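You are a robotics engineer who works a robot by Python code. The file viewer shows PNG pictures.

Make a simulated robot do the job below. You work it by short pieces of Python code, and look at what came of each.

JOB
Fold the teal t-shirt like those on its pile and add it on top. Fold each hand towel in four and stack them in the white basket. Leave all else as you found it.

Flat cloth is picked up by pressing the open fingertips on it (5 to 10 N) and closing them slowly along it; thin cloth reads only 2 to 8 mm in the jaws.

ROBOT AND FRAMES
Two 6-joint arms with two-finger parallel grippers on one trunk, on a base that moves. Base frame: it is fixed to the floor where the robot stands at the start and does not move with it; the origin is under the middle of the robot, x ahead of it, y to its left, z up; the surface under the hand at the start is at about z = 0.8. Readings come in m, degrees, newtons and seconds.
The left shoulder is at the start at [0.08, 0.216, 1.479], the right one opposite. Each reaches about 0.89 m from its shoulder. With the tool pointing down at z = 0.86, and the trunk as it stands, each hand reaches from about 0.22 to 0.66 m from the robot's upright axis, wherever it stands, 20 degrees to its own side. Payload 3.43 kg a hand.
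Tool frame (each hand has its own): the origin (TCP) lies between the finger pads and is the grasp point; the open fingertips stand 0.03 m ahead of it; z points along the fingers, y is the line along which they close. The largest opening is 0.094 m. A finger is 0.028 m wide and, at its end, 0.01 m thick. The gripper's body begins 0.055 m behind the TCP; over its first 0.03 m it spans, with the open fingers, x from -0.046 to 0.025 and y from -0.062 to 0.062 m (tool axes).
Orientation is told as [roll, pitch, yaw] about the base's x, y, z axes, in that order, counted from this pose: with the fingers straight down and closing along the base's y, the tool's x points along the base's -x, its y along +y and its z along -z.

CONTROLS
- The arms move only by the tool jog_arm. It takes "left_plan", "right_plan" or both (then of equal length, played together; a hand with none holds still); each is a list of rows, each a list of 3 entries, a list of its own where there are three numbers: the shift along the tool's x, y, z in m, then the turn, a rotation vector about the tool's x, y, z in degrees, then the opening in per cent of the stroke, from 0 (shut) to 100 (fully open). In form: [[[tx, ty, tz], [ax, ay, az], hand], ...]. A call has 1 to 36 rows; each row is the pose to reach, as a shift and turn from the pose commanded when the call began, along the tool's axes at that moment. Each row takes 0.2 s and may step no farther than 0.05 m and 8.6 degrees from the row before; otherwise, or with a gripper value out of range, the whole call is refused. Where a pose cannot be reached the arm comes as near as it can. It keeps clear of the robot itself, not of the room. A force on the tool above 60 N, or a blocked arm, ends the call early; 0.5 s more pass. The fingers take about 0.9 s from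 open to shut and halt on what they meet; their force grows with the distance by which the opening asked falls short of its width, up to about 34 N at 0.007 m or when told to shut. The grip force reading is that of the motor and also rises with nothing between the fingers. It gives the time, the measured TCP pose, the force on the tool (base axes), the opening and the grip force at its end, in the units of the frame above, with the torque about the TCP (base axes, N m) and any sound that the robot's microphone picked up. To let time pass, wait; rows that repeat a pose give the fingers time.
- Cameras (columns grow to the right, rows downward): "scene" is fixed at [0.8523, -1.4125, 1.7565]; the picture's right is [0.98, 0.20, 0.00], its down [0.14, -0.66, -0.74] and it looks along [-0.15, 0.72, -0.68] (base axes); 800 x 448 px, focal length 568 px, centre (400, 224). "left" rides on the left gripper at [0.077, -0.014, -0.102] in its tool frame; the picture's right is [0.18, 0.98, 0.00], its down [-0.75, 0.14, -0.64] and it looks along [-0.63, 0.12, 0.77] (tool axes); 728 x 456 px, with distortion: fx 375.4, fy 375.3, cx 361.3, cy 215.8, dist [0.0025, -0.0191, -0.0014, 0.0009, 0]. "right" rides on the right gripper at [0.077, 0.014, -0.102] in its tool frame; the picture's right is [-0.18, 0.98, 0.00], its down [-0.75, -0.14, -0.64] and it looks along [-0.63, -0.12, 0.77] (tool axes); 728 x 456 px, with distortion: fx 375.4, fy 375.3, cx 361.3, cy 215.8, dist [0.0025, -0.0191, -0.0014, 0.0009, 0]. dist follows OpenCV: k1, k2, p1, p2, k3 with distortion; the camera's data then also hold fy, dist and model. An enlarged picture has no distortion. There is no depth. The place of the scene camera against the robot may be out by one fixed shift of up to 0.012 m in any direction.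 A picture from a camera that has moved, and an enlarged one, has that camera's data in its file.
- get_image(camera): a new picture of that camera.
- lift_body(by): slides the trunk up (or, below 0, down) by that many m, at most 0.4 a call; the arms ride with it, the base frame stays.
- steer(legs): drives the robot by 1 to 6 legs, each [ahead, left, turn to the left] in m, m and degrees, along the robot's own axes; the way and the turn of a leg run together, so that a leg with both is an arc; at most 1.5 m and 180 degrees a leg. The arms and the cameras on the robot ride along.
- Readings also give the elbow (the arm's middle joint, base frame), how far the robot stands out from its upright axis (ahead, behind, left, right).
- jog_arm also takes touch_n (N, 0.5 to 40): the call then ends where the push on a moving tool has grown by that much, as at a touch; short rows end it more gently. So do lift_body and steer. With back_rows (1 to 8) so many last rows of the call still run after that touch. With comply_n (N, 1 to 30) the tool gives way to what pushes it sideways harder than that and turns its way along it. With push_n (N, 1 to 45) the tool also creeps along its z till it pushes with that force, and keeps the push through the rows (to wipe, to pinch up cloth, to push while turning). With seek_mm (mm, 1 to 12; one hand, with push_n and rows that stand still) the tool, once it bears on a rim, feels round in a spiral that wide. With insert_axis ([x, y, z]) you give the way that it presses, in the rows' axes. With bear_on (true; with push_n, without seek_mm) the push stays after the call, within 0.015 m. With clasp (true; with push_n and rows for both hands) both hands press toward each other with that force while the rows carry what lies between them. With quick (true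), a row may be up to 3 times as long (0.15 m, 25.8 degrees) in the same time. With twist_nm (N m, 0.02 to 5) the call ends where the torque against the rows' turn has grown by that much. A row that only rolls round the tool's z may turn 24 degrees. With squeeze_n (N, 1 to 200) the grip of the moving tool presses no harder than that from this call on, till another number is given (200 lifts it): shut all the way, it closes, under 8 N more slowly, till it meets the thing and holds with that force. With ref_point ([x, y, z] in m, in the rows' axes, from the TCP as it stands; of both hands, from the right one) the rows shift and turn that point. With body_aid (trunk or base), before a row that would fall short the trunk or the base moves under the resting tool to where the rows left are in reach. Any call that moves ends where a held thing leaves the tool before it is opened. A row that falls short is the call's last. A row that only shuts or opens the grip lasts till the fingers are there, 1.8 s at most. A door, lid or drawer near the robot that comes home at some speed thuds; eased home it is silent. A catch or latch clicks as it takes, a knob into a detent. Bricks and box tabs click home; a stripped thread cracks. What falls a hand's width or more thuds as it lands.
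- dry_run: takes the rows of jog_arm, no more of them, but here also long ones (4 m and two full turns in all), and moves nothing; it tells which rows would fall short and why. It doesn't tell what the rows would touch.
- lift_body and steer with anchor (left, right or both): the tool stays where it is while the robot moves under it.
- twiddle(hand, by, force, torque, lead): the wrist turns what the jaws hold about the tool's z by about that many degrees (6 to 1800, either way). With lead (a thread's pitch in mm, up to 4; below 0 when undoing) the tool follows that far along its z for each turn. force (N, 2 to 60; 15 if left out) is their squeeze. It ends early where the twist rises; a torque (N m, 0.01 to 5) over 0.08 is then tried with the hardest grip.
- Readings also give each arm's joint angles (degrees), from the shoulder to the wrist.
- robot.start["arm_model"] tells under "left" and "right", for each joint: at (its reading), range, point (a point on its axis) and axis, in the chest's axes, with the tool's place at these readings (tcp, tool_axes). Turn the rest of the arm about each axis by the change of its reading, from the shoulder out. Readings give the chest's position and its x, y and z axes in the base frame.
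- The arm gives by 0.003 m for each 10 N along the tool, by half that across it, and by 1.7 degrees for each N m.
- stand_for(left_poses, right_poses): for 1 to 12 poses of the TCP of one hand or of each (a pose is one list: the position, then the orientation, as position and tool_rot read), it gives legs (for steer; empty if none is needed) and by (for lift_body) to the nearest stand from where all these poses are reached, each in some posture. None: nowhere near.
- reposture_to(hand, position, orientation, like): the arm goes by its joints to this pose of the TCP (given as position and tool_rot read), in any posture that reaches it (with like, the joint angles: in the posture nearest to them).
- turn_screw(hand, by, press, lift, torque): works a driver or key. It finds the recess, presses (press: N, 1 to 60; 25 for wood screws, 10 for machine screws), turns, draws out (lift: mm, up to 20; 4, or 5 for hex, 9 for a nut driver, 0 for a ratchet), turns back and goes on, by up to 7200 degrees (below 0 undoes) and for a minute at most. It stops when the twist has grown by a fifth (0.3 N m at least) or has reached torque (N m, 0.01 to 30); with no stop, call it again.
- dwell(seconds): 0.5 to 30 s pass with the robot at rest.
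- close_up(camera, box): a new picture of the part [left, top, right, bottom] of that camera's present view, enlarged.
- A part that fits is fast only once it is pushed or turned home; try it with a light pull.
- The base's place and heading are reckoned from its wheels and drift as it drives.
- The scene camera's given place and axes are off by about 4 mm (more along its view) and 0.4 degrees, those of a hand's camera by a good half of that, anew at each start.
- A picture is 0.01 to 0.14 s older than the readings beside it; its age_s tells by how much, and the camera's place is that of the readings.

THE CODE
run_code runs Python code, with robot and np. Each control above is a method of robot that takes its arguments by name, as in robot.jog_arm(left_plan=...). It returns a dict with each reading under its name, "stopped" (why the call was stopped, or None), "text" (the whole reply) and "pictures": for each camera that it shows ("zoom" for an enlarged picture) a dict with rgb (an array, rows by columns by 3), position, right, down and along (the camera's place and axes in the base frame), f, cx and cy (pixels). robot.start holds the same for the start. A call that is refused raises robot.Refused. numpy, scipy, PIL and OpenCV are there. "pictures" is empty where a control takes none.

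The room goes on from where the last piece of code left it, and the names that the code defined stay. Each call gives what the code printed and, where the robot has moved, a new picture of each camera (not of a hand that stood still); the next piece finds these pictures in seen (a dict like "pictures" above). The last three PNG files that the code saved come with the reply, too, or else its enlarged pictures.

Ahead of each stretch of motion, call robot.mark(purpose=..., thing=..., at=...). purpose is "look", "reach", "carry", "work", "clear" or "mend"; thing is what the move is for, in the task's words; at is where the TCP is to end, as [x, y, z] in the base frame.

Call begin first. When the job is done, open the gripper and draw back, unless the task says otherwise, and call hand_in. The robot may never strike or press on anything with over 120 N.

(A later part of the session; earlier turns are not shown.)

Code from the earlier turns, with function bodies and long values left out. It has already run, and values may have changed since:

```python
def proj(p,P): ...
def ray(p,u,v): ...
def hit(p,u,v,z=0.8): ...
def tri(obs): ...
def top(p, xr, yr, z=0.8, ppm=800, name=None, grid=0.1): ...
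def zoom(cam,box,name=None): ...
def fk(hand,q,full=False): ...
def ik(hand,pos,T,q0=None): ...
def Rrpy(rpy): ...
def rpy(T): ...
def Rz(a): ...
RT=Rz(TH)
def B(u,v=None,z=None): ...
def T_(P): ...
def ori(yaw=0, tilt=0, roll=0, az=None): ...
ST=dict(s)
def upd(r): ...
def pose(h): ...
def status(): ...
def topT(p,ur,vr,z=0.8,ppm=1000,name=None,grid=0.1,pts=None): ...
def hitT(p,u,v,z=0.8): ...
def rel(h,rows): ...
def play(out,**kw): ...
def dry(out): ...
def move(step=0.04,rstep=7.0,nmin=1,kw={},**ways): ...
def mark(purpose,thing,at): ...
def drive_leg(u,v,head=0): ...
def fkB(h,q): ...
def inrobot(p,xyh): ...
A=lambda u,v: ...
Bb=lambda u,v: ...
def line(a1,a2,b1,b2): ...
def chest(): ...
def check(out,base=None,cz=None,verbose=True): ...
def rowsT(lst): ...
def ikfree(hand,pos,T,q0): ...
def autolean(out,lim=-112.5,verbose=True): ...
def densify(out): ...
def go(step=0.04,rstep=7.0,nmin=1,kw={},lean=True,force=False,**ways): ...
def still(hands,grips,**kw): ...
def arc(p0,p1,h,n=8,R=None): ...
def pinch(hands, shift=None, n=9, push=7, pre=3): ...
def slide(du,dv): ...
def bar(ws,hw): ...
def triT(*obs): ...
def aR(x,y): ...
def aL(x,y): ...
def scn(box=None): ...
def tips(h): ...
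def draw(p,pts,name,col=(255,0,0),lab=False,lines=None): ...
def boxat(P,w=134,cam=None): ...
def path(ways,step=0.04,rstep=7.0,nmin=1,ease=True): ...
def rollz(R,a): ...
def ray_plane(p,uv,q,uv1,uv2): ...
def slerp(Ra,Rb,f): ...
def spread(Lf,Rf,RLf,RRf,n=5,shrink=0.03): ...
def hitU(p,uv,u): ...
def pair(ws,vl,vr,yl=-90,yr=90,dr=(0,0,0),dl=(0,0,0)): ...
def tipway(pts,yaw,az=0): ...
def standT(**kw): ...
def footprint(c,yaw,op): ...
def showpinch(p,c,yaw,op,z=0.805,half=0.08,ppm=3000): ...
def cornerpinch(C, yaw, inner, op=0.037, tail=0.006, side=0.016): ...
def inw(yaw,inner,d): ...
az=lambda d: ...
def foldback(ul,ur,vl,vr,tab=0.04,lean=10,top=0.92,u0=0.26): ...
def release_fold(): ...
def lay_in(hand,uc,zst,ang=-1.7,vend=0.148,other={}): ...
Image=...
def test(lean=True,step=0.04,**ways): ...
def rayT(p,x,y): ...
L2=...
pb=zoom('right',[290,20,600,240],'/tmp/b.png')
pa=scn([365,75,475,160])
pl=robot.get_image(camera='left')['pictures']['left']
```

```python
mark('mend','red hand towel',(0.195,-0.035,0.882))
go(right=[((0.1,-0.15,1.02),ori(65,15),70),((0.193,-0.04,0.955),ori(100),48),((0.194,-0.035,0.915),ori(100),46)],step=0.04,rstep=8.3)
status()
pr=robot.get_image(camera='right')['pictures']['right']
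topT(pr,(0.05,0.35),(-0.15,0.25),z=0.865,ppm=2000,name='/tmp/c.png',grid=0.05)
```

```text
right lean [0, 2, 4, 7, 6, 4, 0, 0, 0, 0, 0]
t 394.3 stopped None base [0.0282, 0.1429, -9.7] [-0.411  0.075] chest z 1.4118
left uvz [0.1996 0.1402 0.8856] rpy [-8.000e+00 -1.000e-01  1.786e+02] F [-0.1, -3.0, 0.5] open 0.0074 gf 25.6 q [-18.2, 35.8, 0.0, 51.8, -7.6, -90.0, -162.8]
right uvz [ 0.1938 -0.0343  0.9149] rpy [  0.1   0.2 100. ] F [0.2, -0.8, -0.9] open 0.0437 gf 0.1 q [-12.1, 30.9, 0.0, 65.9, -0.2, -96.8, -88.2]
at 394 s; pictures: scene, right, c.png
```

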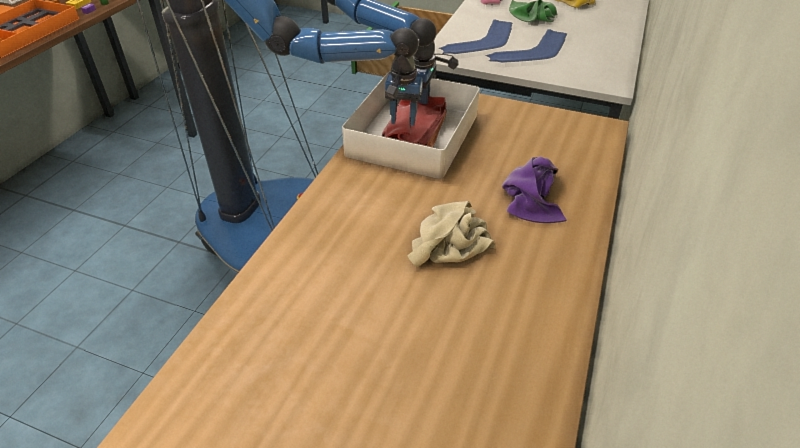

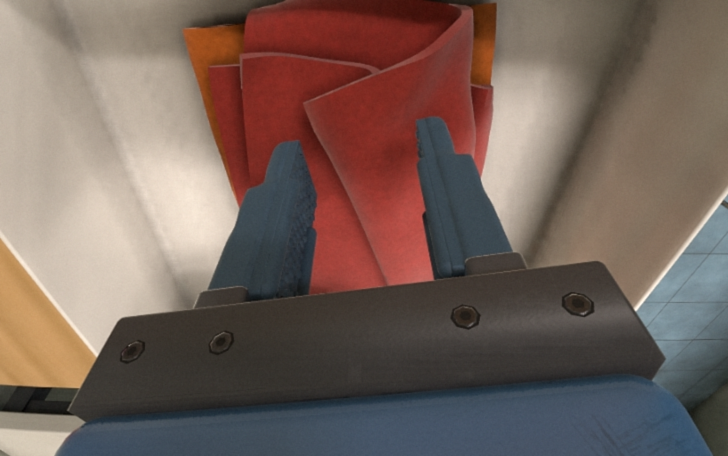

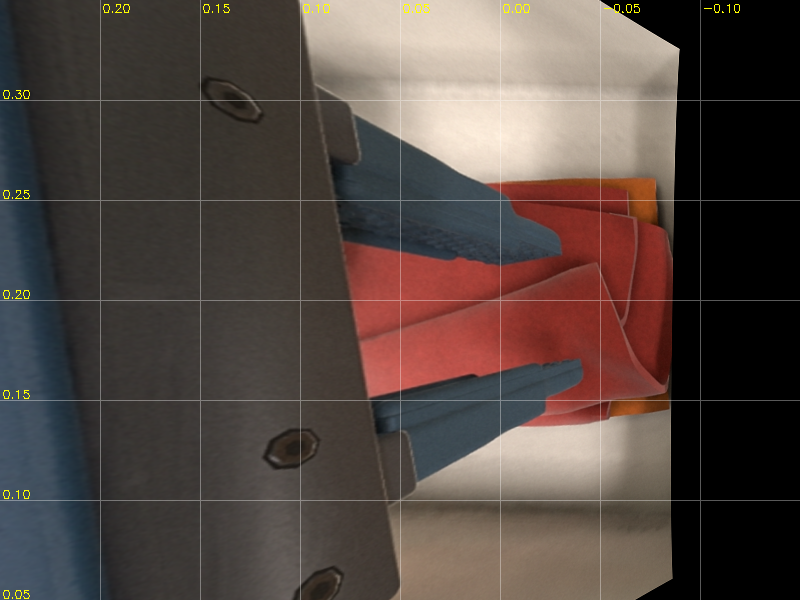

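```python
go(right=[((0.203,-0.027,0.883),ori(104),46)],step=0.015,lean=False)
status()
still(['right'],[30,15,0,0])
status()
pa=scn([365,75,475,160]); Image.fromarray(pa['rgb']).save('/tmp/a.png')
```

```text
t 395.6 stopped None base [0.0283, 0.143, -9.7] [-0.411  0.076] chest z 1.4118
left uvz [0.1994 0.1401 0.8857] rpy [-8.000e+00 -1.000e-01  1.786e+02] F [-0.1, -3.0, 0.6] open 0.0074 gf 25.0 q [-18.2, 35.8, 0.0, 51.8, -7.6, -90.0, -162.8]
right uvz [ 0.2029 -0.0268  0.8827] rpy [1.000e-01 2.000e-01 1.041e+02] F [1.2, 0.8, -0.2] open 0.0437 gf 0.1 q [-12.6, 33.5, 0.0, 55.6, -0.2, -89.1, -91.8]
t 402.1 stopped None base [0.0283, 0.143, -9.7] [-0.411  0.076] chest z 1.4118
left uvz [0.1993 0.1401 0.8858] rpy [-8.000e+00 -1.000e-01  1.786e+02] F [-0.1, -2.9, 0.6] open 0.0074 gf 25.2 q [-18.2, 35.8, 0.0, 51.8, -7.6, -90.0, -162.8]
right uvz [ 0.2028 -0.0272  0.8826] rpy [2.000e-01 1.000e-01 1.041e+02] F [-1.3, 0.8, 0.9] open 0.0079 gf 13.3 q [-12.6, 33.6, 0.0, 55.4, -0.1, -89.2, -91.9]
at 402 s; pictures: scene, right, a.png
```

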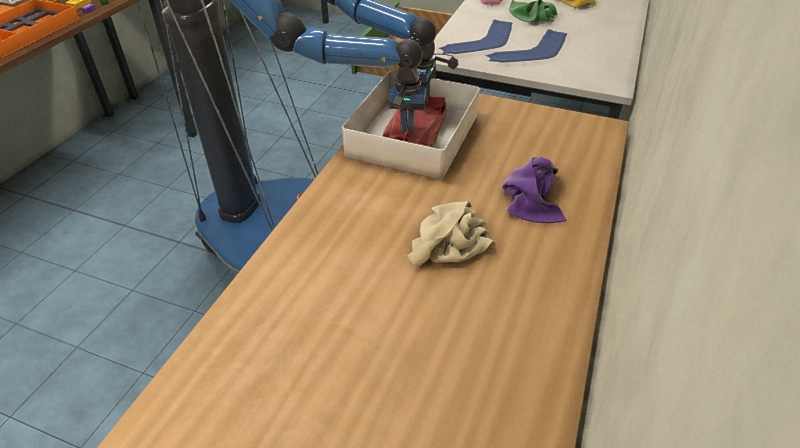

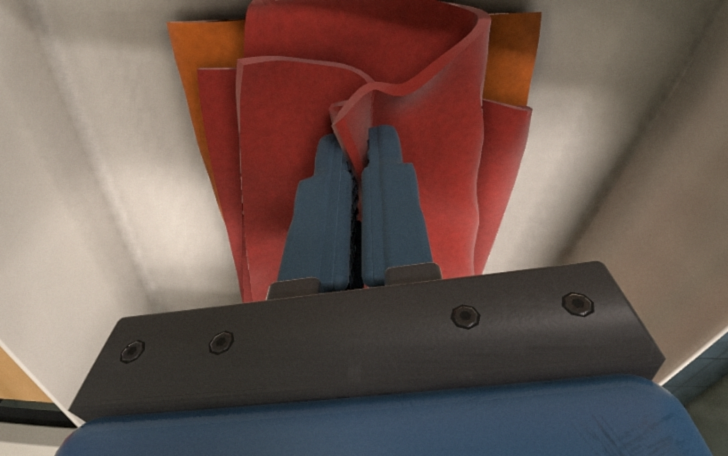

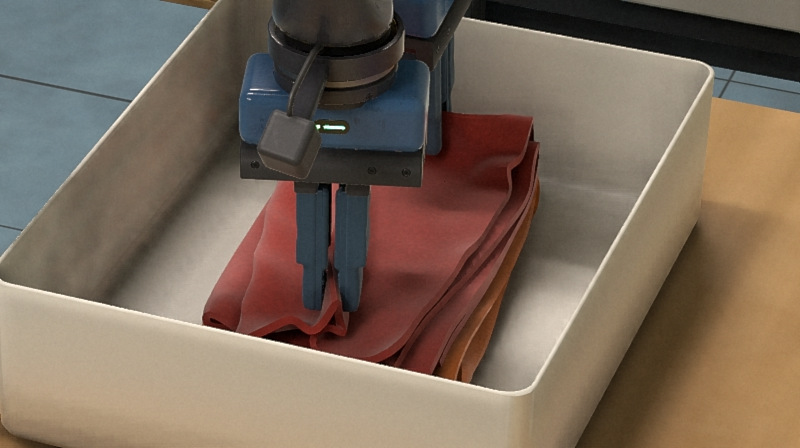

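```python
go(right=[((0.192,-0.029,0.905),ori(101),0),((0.168,-0.032,0.905),ori(96,5,az=180),0),((0.152,-0.033,0.892),ori(93,10,az=180),0)],step=0.014,lean=False)
status()
pa=scn([365,75,475,160]); Image.fromarray(pa['rgb']).save('/tmp/a.png')
```

```text
t 403.6 stopped None base [0.0282, 0.143, -9.7] [-0.411  0.076] chest z 1.4118
left uvz [0.1995 0.1398 0.8858] rpy [-8.000e+00 -1.000e-01  1.786e+02] F [-0.7, -3.9, 0.7] open 0.0077 gf 25.1 q [-18.2, 35.8, 0.0, 51.8, -7.6, -90.0, -162.8]
right uvz [ 0.152  -0.0328  0.8919] rpy [ 9.6 -0.9 92.9] F [1.4, 0.7, 0.2] open 0.0074 gf 11.2 q [-12.2, 29.5, 0.0, 63.5, 2.4, -102.3, -80.9]
at 404 s; pictures: scene, right, a.png
```

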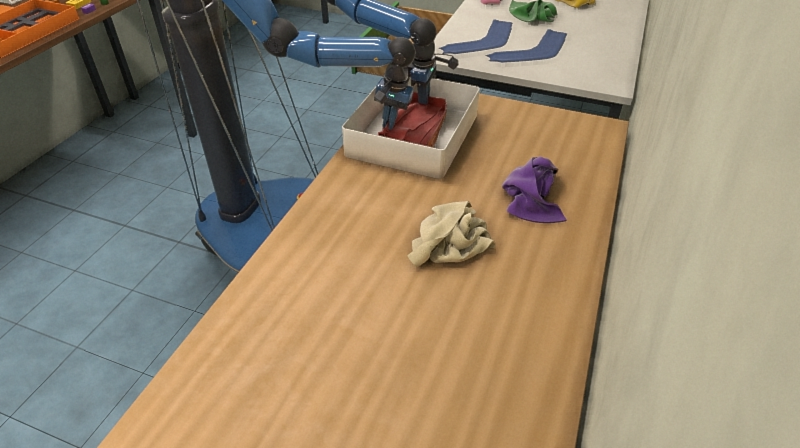

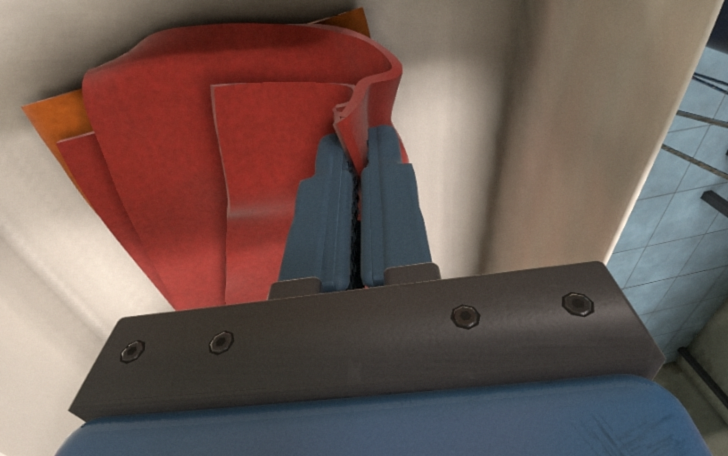

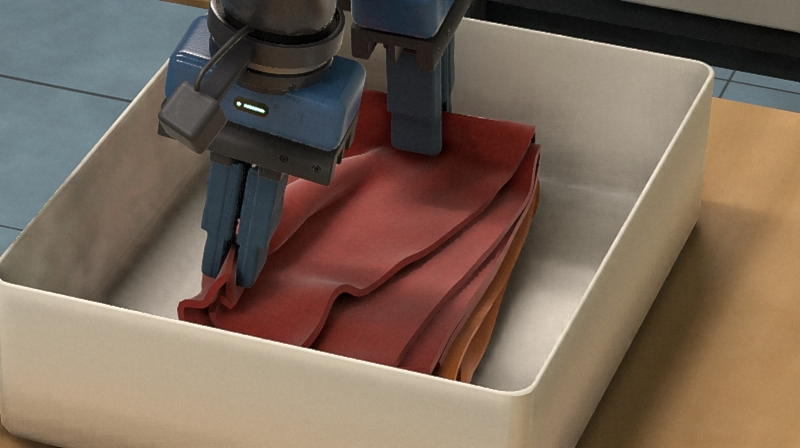

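```python
go(right=[((0.165,-0.033,0.899),ori(93,0),0),((0.178,-0.033,0.894),ori(93,3,az=0),0)],step=0.012,lean=False)
go(right=[((0.178,-0.033,0.896),ori(93),30),((0.178,-0.034,0.905),ori(93),60),((0.178,-0.04,0.935),ori(93),62)],step=0.008,lean=False)
status()
pa=scn([365,75,475,160]); Image.fromarray(pa['rgb']).save('/tmp/a.png')
```

```text
t 406.7 stopped None base [0.0282, 0.143, -9.7] [-0.411  0.076] chest z 1.4118
left uvz [0.1994 0.14   0.8858] rpy [-8.000e+00 -1.000e-01  1.786e+02] F [-0.1, -2.9, 0.0] open 0.0074 gf 24.9 q [-18.2, 35.8, 0.0, 51.8, -7.7, -90.0, -162.8]
right uvz [ 0.1781 -0.0404  0.9355] rpy [-0.3  0.1 93.2] F [0.3, -0.6, 1.2] open 0.0574 gf 0.1 q [-11.7, 27.8, 0.0, 74.7, -0.1, -102.2, -81.8]
at 407 s; pictures: scene, right, a.png
```

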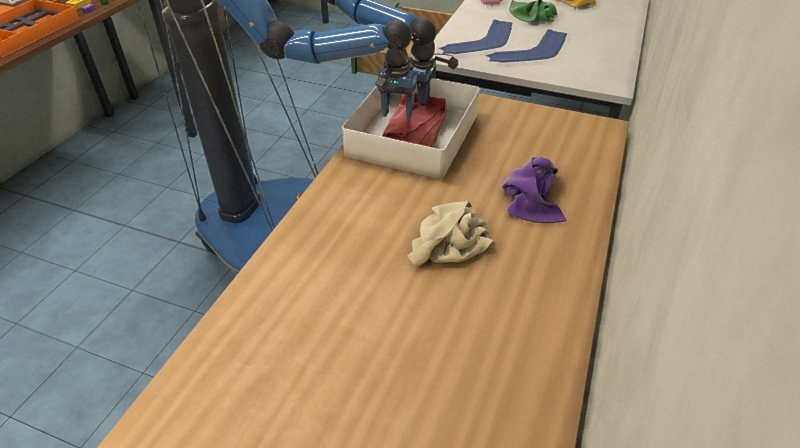

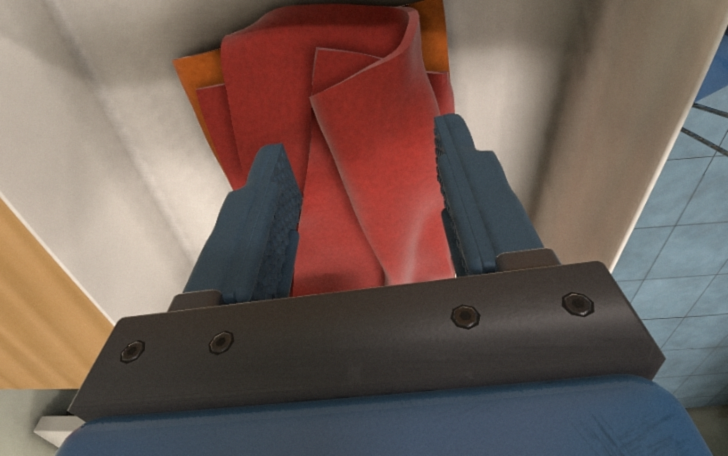

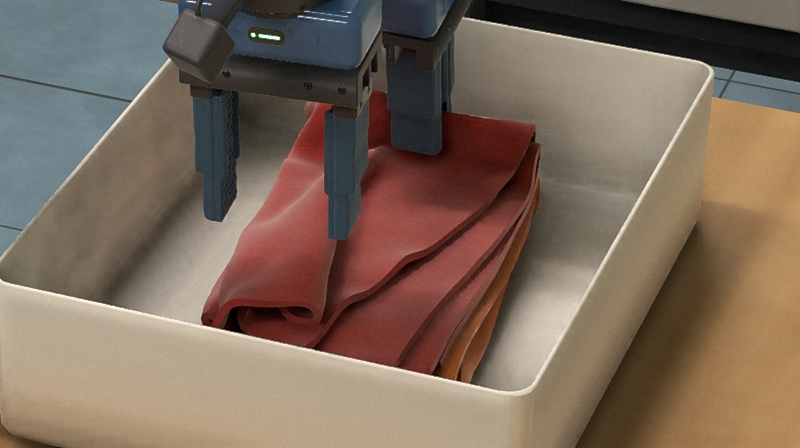

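```python
pr=robot.get_image(camera='right')['pictures']['right']
topT(pr,(0.05,0.35),(-0.15,0.25),z=0.862,ppm=2000,name='/tmp/c.png',grid=0.05)
for n,(a,b) in dict(pleat_top_end=((321,314),(311,96)),inner_fold=((240,322),(383,58)),apex=((372,152),(388,283))).items():
    print(n,triT((pa,*a),(pr,*b)))
for n,(x,y,z) in dict(outer_corner=(316,48,0.856),inner_corner=(222,35,0.85),fold=(415,10,0.86),bot_corner=(197,88,0.835),bot_fold=(447,72,0.84),o1=(175,58,0.826),o2=(443,0,0.826)).items(): print(n,hitT(pr,x,y,z).round(3))
pl=robot.get_image(camera='left')['pictures']['left']; Image.fromarray(pl['rgb']).save('/tmp/b.png')
```

```text
pleat_top_end ([0.1964, -0.057, 0.868], [0.0065, 0.0065])
inner_fold ([0.1582, -0.0674, 0.859], [0.01, 0.01])
apex ([0.1768, 0.0536, 0.8961], [0.0016, 0.0016])
outer_corner [ 0.197 -0.07   0.856]
inner_corner [ 0.24 -0.08  0.85]
fold [ 0.152 -0.08   0.86 ]
bot_corner [ 0.27  -0.052  0.835]
bot_fold [ 0.135 -0.045  0.84 ]
o1 [ 0.279 -0.067  0.826]
o2 [ 0.135 -0.076  0.826]
at 407 s; pictures: c.png, b.png
```

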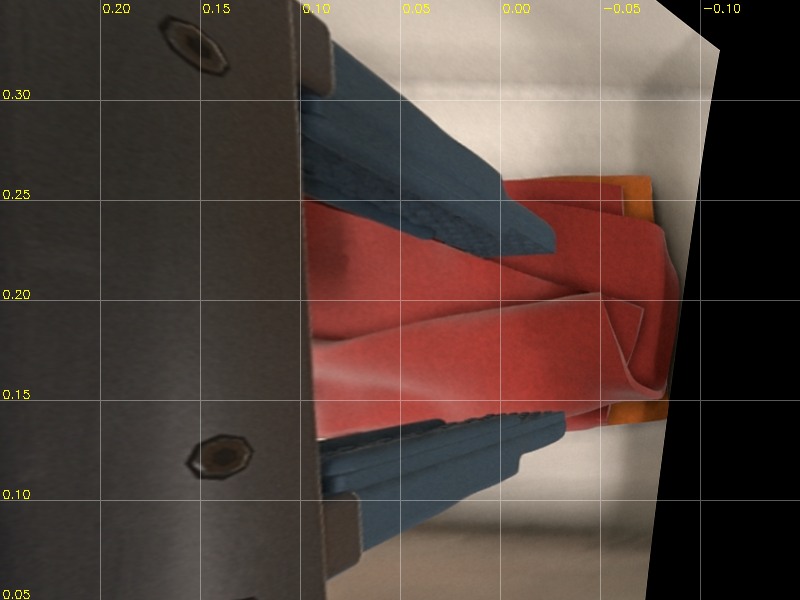

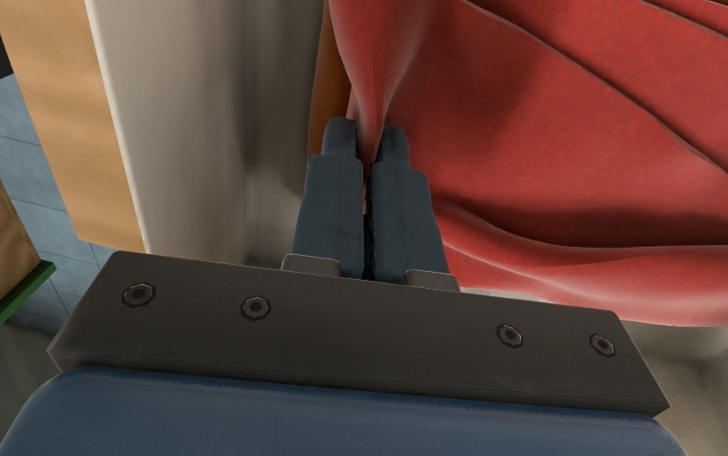

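```python
mark('mend','red hand towel',(0.24,-0.02,0.96))
go(right=[((0.19,-0.032,0.905),ori(97),42),((0.19,-0.032,0.885),ori(97),42)],step=0.018,lean=False)
still(['right'],[20,0,0])
print(ST['right_opening'],ST['right_grasp_force'])
if 0.004<ST['right_opening']<0.0105:
    go(right=[((0.195,-0.03,0.92),ori(97),0),((0.22,-0.02,0.955),ori(100),0)],step=0.016,lean=False)
status()
pa=scn([365,75,475,160]); Image.fromarray(pa['rgb']).save('/tmp/a.png')
```

```text
0.006 6.0
t 420.0 stopped None base [0.0283, 0.143, -9.7] [-0.411  0.076] chest z 1.4118
left uvz [0.1996 0.1399 0.886 ] rpy [-8.000e+00 -1.000e-01  1.786e+02] F [0.0, -3.6, 0.6] open 0.0074 gf 25.3 q [-18.2, 35.8, 0.0, 51.8, -7.6, -90.0, -162.7]
right uvz [ 0.2199 -0.0195  0.9544] rpy [  0.   -0.3 100.2] F [1.4, -0.2, 0.6] open 0.006 gf 6.2 q [-12.8, 36.7, 0.0, 62.8, 0.3, -99.5, -87.6]
at 420 s; pictures: scene, right, a.png
```

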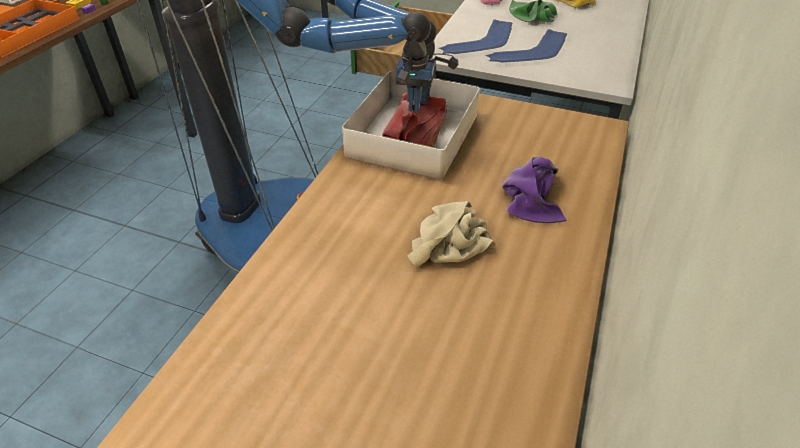

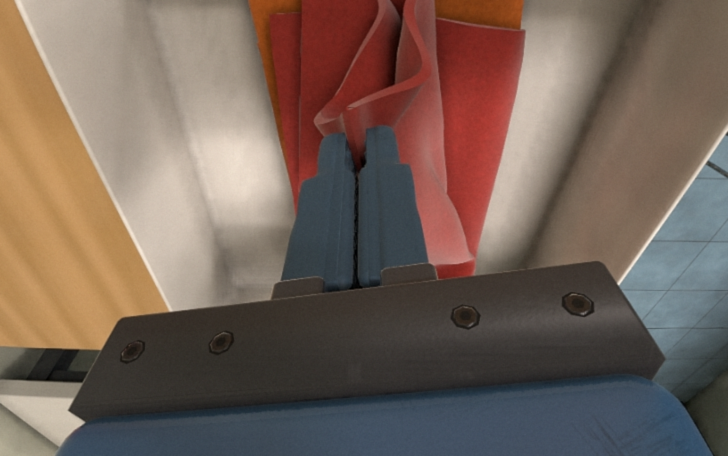

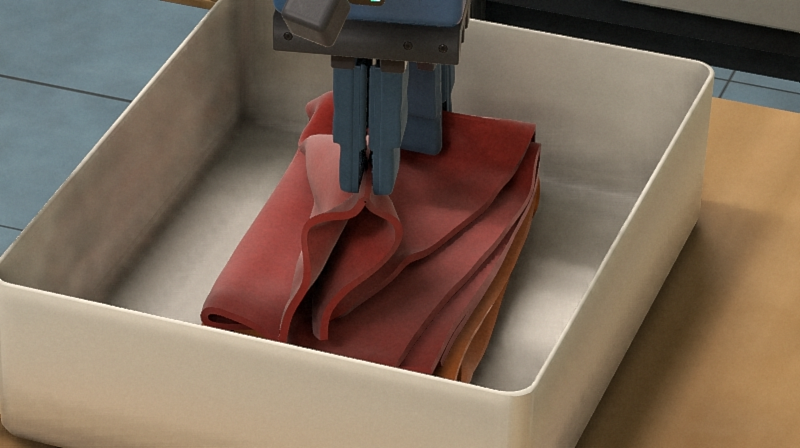

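```python
go(right=[((0.25,-0.018,0.962),ori(95,10,az=0),0),((0.28,-0.016,0.958),ori(88,22,az=0),0)],step=0.016,lean=False)
status()
pa=scn([365,75,475,160]); Image.fromarray(pa['rgb']).save('/tmp/a.png')
```

```text
t 421.6 stopped None base [0.0283, 0.143, -9.7] [-0.411  0.076] chest z 1.4118
left uvz [0.2019 0.1384 0.8881] rpy [ -7.7   0.3 178.7] F [3.2, -7.4, 4.4] open 0.0077 gf 25.9 q [-18.2, 36.0, 0.0, 51.8, -7.4, -89.8, -162.6]
right uvz [ 0.2786 -0.0149  0.9567] rpy [-21.4  -0.9  88.5] F [-4.0, 6.6, -2.6] open 0.0065 gf 6.9 q [-13.6, 33.6, 0.0, 66.1, -4.6, -78.8, -75.0]
at 422 s; pictures: scene, right, a.png
```

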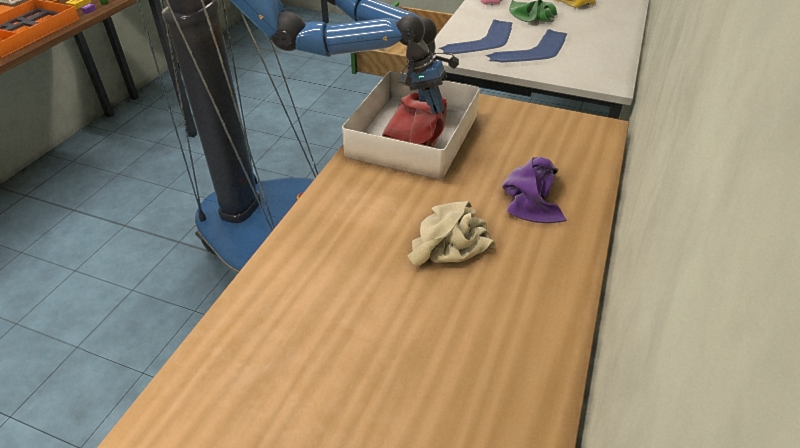

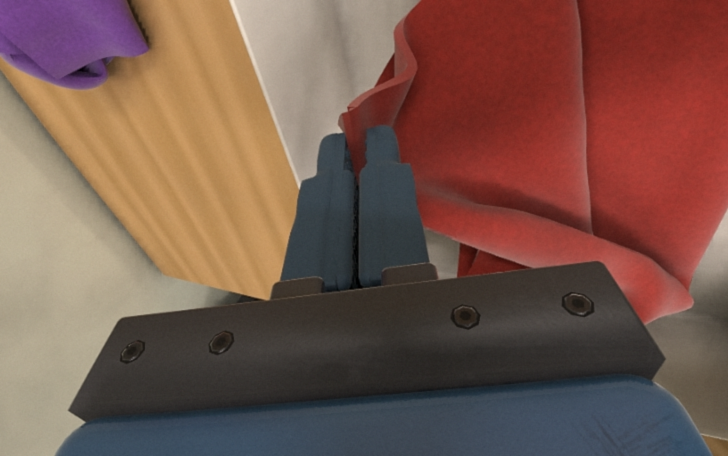

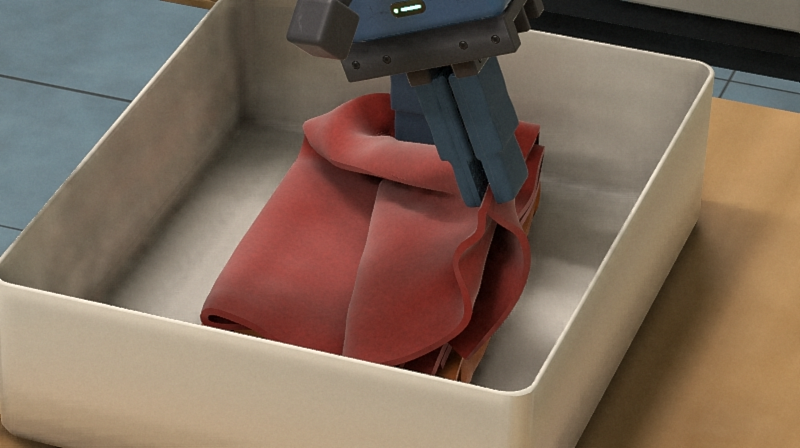

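```python
go(right=[((0.255,-0.02,0.946),ori(90,25,az=0),0),((0.225,-0.026,0.93),ori(92,28,az=0),0),((0.2,-0.03,0.912),ori(93,25,az=0),0)],step=0.012,lean=False)
status()
pa=scn([365,75,475,160]); Image.fromarray(pa['rgb']).save('/tmp/a.png')
```

```text
t 424.0 stopped None base [0.0282, 0.143, -9.7] [-0.411  0.076] chest z 1.4118
left uvz [0.1998 0.1403 0.8859] rpy [-8.100e+00 -1.000e-01  1.786e+02] F [0.3, -3.1, 2.3] open 0.0074 gf 24.9 q [-18.2, 35.9, 0.0, 51.6, -7.7, -89.9, -162.8]
right uvz [ 0.2016 -0.0307  0.9125] rpy [-25.7   1.6  92.1] F [-0.5, 0.3, 0.0] open 0.0058 gf 5.4 q [-14.7, 16.8, 0.0, 83.7, -6.9, -75.7, -77.9]
at 424 s; pictures: scene, right, a.png
```

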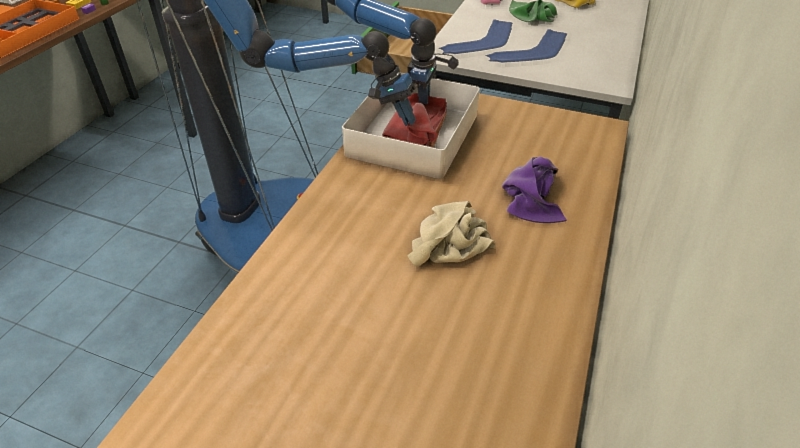

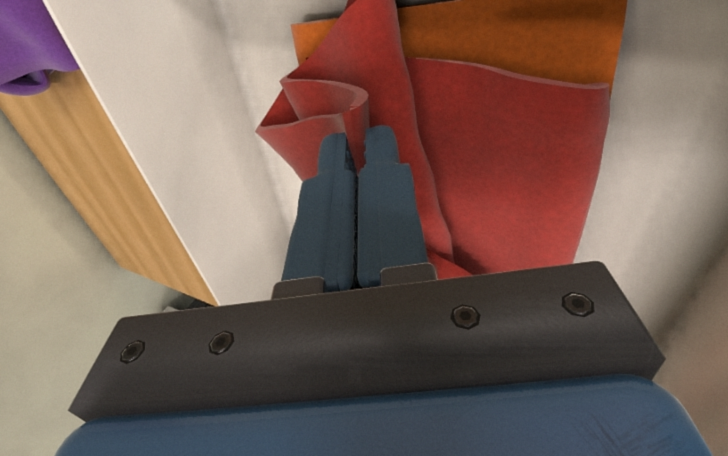

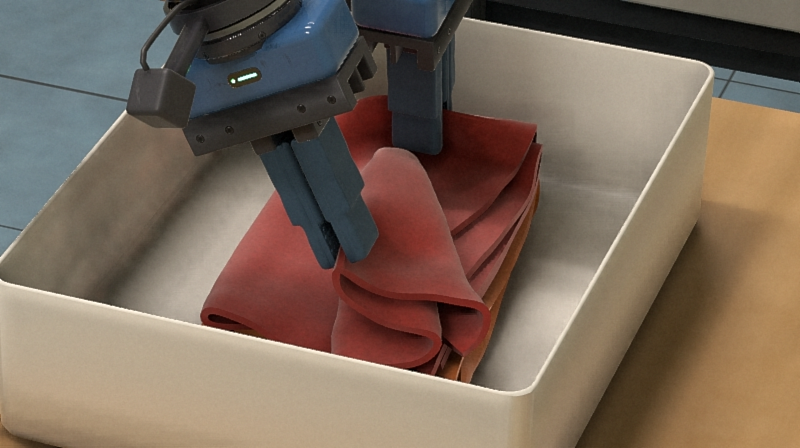

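```python
def tipTCP(t,R): return np.array(t)-0.03*(RT.T@R)[:,2]
Wt=[((0.225,-0.02,0.92),ori(93,8,az=0)),((0.25,-0.008,0.942),ori(93,10,az=180)),((0.272,-0.005,0.94),ori(93,26,az=180))]
go(right=[(tipTCP(t,R),R,0) for t,R in Wt],step=0.016,lean=False)
status()
pa=scn([365,75,475,160]); Image.fromarray(pa['rgb']).save('/tmp/a.png')
```

```text
DRY: right hand would fall short: row 7, 8, 9 (row 7: the arm is stretched; short by 0.011 m and 6.0 degrees; no clear posture reaches the last pose from here; with body_aid the robot looks for a place from which the rows are in reach)
Traceback (most recent call last):
  File "code152", line 3, in <module>
    go(right=[(tipTCP(t,R),R,0) for t,R in Wt],step=0.016,lean=False)
    ~~^^^^^^^^^^^^^^^^^^^^^^^^^^^^^^^^^^^^^^^^^^^^^^^^^^^^^^^^^^^^^^^
  File "code12", line 50, in go
    if not force: raise RuntimeError('not in reach')
                  ^^^^^^^^^^^^^^^^^^^^^^^^^^^^^^^^^^
RuntimeError: not in reach
at 424 s; pictures: scene
```

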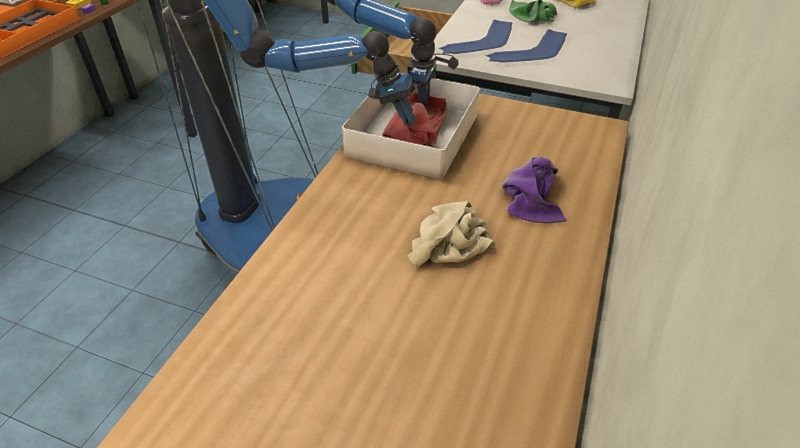

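```python
for ln in (16,12,8,4):
    Wt=[((0.225,-0.02,0.92),ori(93,8,az=0)),((0.25,-0.008,0.942),ori(93,ln/2,az=180)),((0.268,-0.005,0.941),ori(93,ln,az=180))]
    W=[(tipTCP(t,R),R,0) for t,R in Wt]
    d=dry(densify(path({'right':W},0.016,7,1))); print(ln,d[:80])
    if d.startswith('every'): break
go(right=W,step=0.016,lean=False)
status()
pa=scn([365,75,475,160]); Image.fromarray(pa['rgb']).save('/tmp/a.png')
```

```text
16 right hand would fall short: row 7, 8 (row 7: the arm is stretched; short by 0.0
12 right hand would fall short: row 7, 8 (row 7: the arm is stretched; short by 0.0
8 right hand would fall short: row 8 (row 8: the arm is stretched; short by 0.005 
4 every row is in reach
t 426.0 stopped None base [0.0283, 0.143, -9.7] [-0.411  0.076] chest z 1.4118
left uvz [0.2002 0.1402 0.886 ] rpy [-8.000e+00 -1.000e-01  1.786e+02] F [0.5, -3.5, 2.7] open 0.0074 gf 24.8 q [-18.2, 35.9, 0.0, 51.6, -7.7, -89.9, -162.7]
right uvz [ 0.2697 -0.0054  0.9704] rpy [ 4.3 -0.3 93.3] F [-1.6, -0.6, -1.2] open 0.0055 gf 5.1 q [-12.8, 54.9, 0.0, 31.2, 1.0, -90.3, -80.9]
at 426 s; pictures: scene, right, a.png
```

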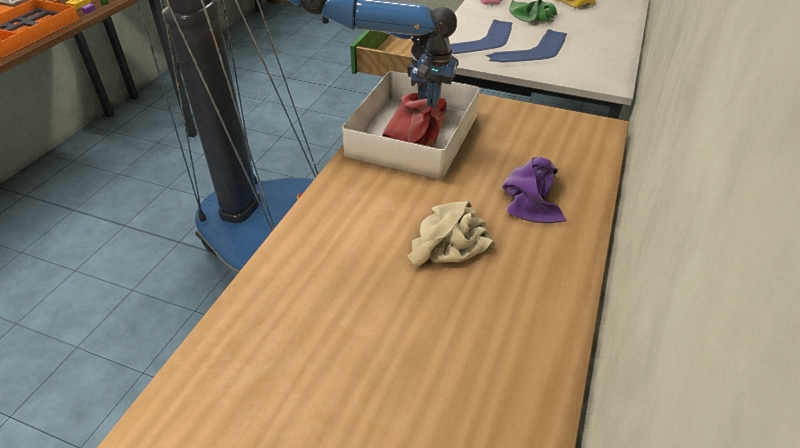

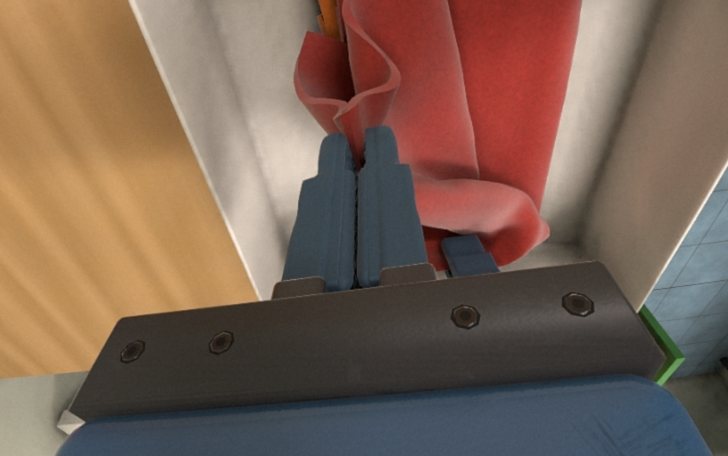

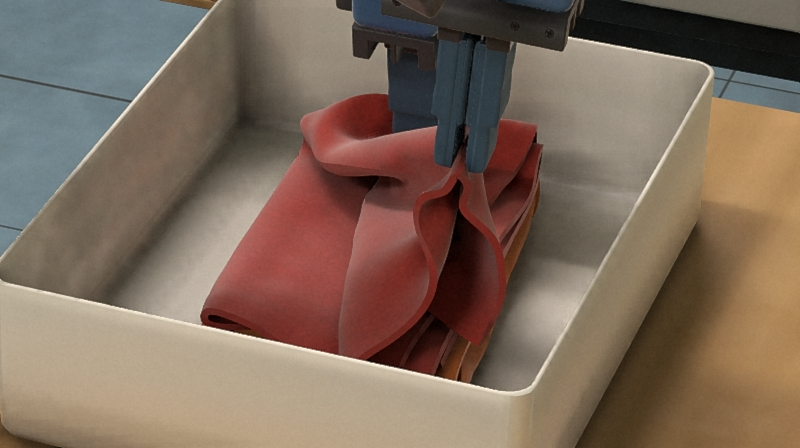

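```python
Wt=[((0.238,-0.008,0.947),ori(93,12,az=180)),((0.205,-0.014,0.94),ori(93,22,az=180)),((0.175,-0.02,0.922),ori(93,28,az=180))]
W=[(tipTCP(t,R),R,0) for t,R in Wt]
go(right=W,step=0.014,lean=False)
status()
pa=scn([365,75,475,160]); Image.fromarray(pa['rgb']).save('/tmp/a.png')
```

```text
DRY: right hand would fall short: row 6, 7, 8 (row 6: the arm is stretched; short by 0.011 m and 3.0 degrees; the last pose is in reach with the trunk moved by -0.05 m; with body_aid the robot looks for a place from which the rows are in reach)
Traceback (most recent call last):
  File "code154", line 3, in <module>
    go(right=W,step=0.014,lean=False)
    ~~^^^^^^^^^^^^^^^^^^^^^^^^^^^^^^^
  File "code12", line 50, in go
    if not force: raise RuntimeError('not in reach')
                  ^^^^^^^^^^^^^^^^^^^^^^^^^^^^^^^^^^
RuntimeError: not in reach
at 426 s; pictures: scene
```

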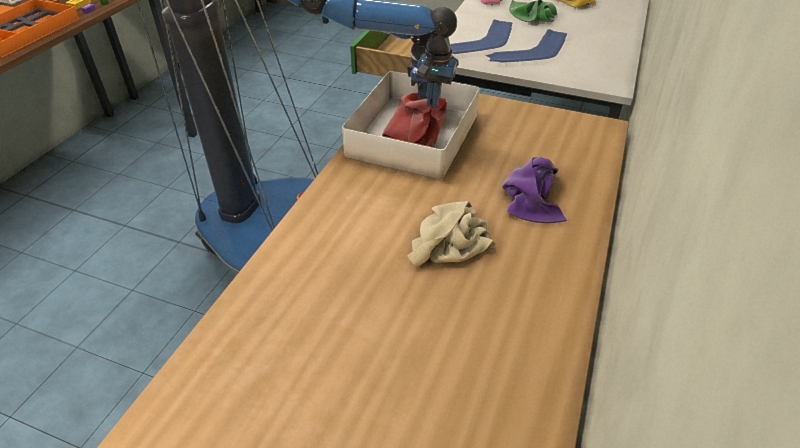

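```python
status()
for k in (1.0,0.85,0.7,0.6):
    Wt=[((0.238,-0.008,0.947),ori(93,12*k,az=180)),((0.205,-0.014,0.94),ori(93,21*k,az=180)),((0.175,-0.02,0.922),ori(93,26*k,az=180))]
    W=[(tipTCP(t,R),R,0) for t,R in Wt]
    d=dry(densify(path({'right':W},0.014,7,1))); print(k,d[:80])
    if d.startswith('every'): break
pa=scn([365,75,475,160]); Image.fromarray(pa['rgb']).save('/tmp/a.png')
```

```text
t 426.0 stopped None base [0.0283, 0.143, -9.7] [-0.411  0.076] chest z 1.4118
left uvz [0.2002 0.1402 0.886 ] rpy [-8.000e+00 -1.000e-01  1.786e+02] F [0.5, -3.5, 2.7] open 0.0074 gf 24.8 q [-18.2, 35.9, 0.0, 51.6, -7.7, -89.9, -162.7]
right uvz [ 0.2697 -0.0054  0.9704] rpy [ 4.3 -0.3 93.3] F [-1.6, -0.6, -1.2] open 0.0055 gf 5.1 q [-12.8, 54.9, 0.0, 31.2, 1.0, -90.3, -80.9]
1.0 every row is in reach
at 426 s; pictures: scene, a.png
```

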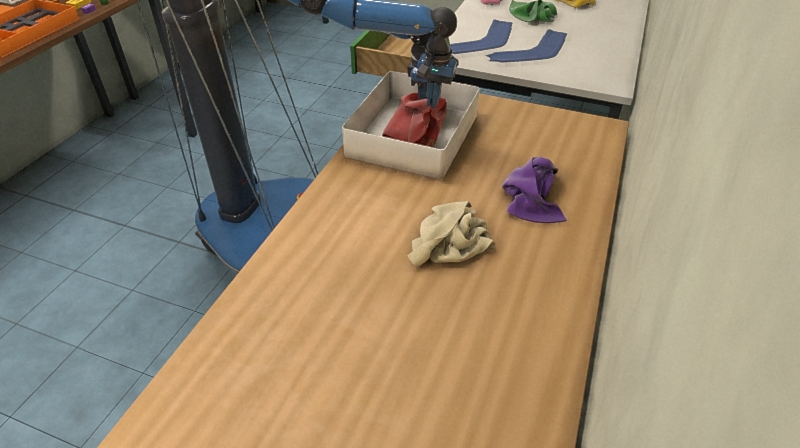

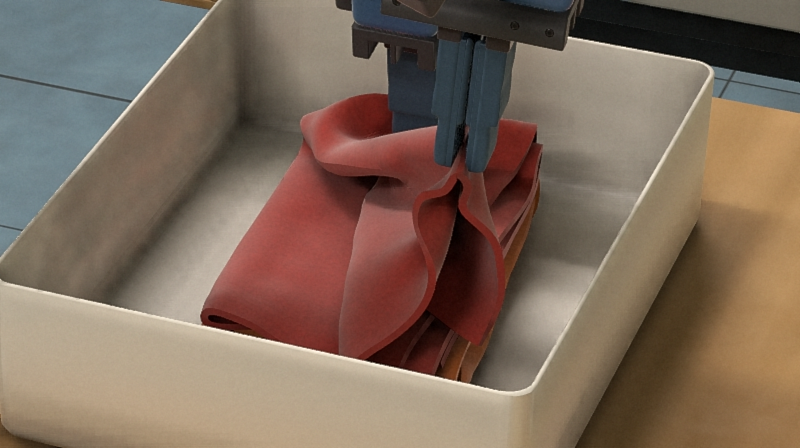

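```python
go(right=W,step=0.014,lean=False)
status()
pa=scn([365,75,475,160]); Image.fromarray(pa['rgb']).save('/tmp/a.png')
```

```text
t 428.4 stopped None base [0.0282, 0.143, -9.7] [-0.411  0.076] chest z 1.4118
left uvz [0.1998 0.1403 0.8859] rpy [-8.100e+00 -1.000e-01  1.786e+02] F [0.1, -2.9, 2.3] open 0.0074 gf 24.6 q [-18.2, 35.9, 0.0, 51.6, -7.7, -89.9, -162.8]
right uvz [ 0.1886 -0.0196  0.9488] rpy [26.  -1.2 92.7] F [0.6, -0.5, 1.1] open 0.0055 gf 4.8 q [-11.7, 56.7, 0.0, 19.7, 5.0, -102.0, -81.6]
at 428 s; pictures: scene, right, a.png
```

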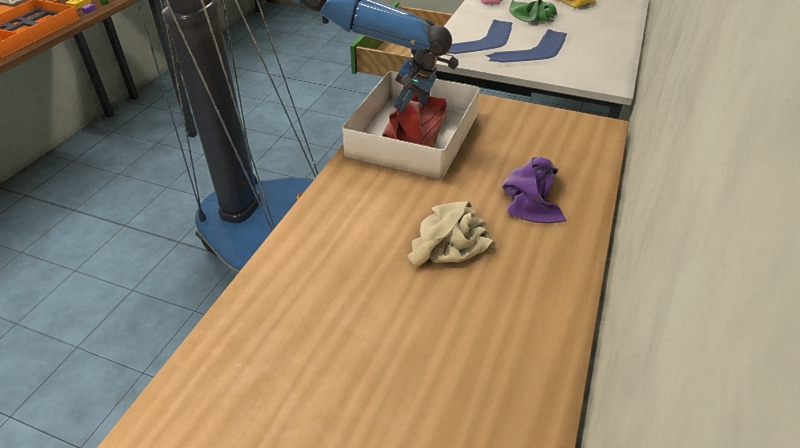

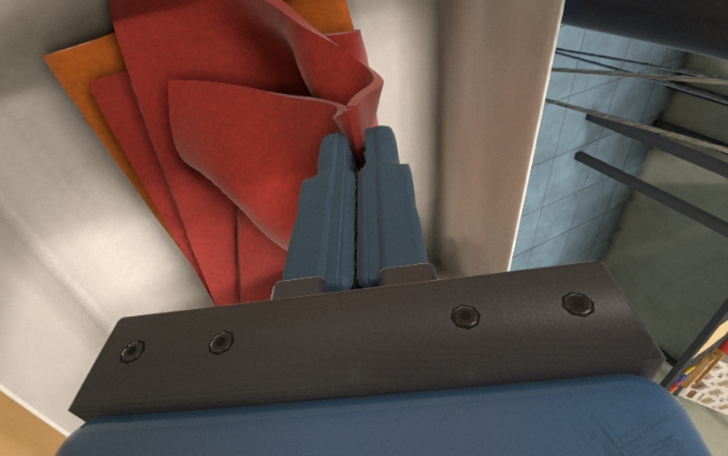

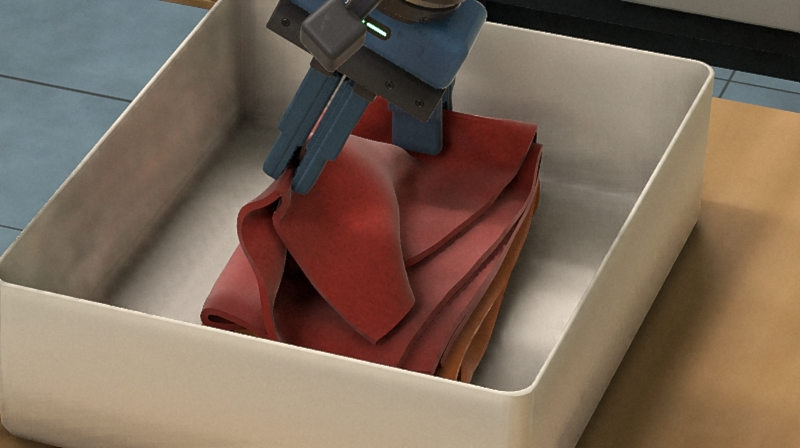

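```python
Wt=[((0.162,-0.03,0.9),ori(93,25,az=180)),((0.153,-0.04,0.874),ori(93,20,az=180))]
W=[(tipTCP(t,R),R,0) for t,R in Wt]
go(right=W,step=0.012,lean=False)
status()
pa=scn([365,75,475,160]); Image.fromarray(pa['rgb']).save('/tmp/a.png')
```

```text
t 429.9 stopped None base [0.0282, 0.143, -9.7] [-0.411  0.076] chest z 1.4118
left uvz [0.1998 0.1402 0.8858] rpy [-8.100e+00 -1.000e-01  1.786e+02] F [0.1, -2.9, 2.3] open 0.0074 gf 25.1 q [-18.2, 35.9, 0.0, 51.6, -7.7, -89.9, -162.8]
right uvz [ 0.1631 -0.0403  0.9025] rpy [19.9 -1.2 92.7] F [-1.7, -0.9, 0.3] open 0.0055 gf 4.6 q [-10.6, 39.8, 0.0, 45.7, 3.8, -105.1, -82.3]
at 430 s; pictures: scene, right, a.png
```

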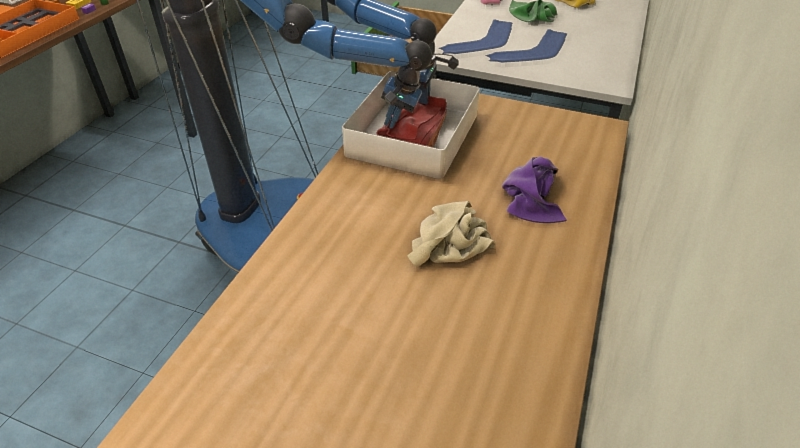

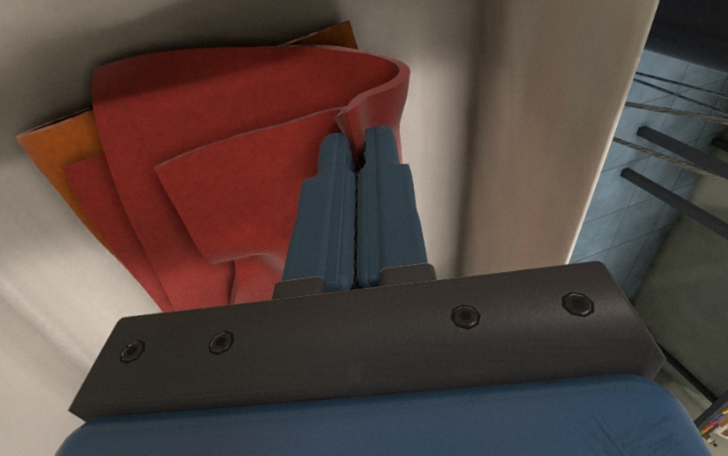

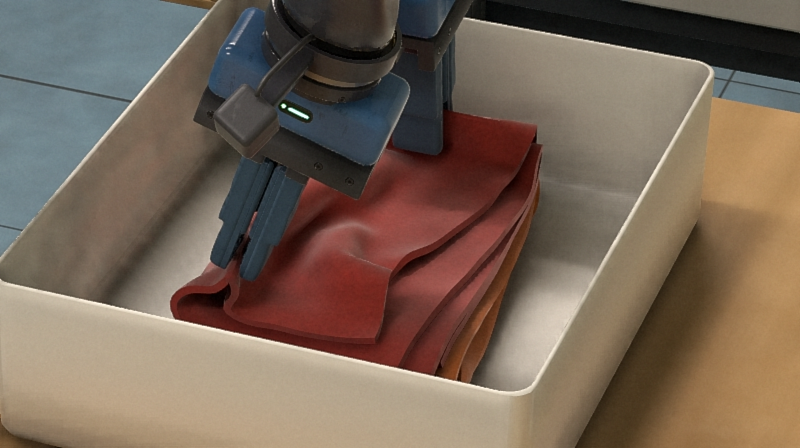

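```python
Wt=[((0.148,-0.043,0.87),ori(93,0)),((0.143,-0.044,0.868),ori(93,14,az=0))]
W=[(tipTCP(t,R),R,0) for t,R in Wt]
go(right=W,step=0.012,lean=False)
mark('clear','red hand towel',(0.15,-0.06,0.97))
P=tipTCP(*Wt[-1])
go(right=[(P+[0,0,0.002],Wt[-1][1],25),(P+[-0.004,0,0.012],Wt[-1][1],48),(P+[0.0,-0.005,0.045],ori(93,8,az=0),52),((0.16,-0.06,0.975),ori(90),60)],step=0.015,lean=False)
status()
pa=scn([365,75,475,160]); Image.fromarray(pa['rgb']).save('/tmp/a.png')
```

```text
t 434.0 stopped None base [0.0283, 0.143, -9.7] [-0.411  0.076] chest z 1.4118
left uvz [0.1998 0.1403 0.8857] rpy [-8.100e+00 -1.000e-01  1.786e+02] F [-0.6, -2.4, 1.2] open 0.0074 gf 24.8 q [-18.2, 35.9, 0.0, 51.6, -7.7, -89.9, -162.8]
right uvz [ 0.1598 -0.0605  0.9746] rpy [ 0.  -0.2 90.1] F [0.4, -0.8, 0.8] open 0.0559 gf 0.0 q [-9.7, 25.5, 0.0, 85.6, 0.2, -111.0, -80.6]
at 434 s; pictures: scene, right, a.png
```

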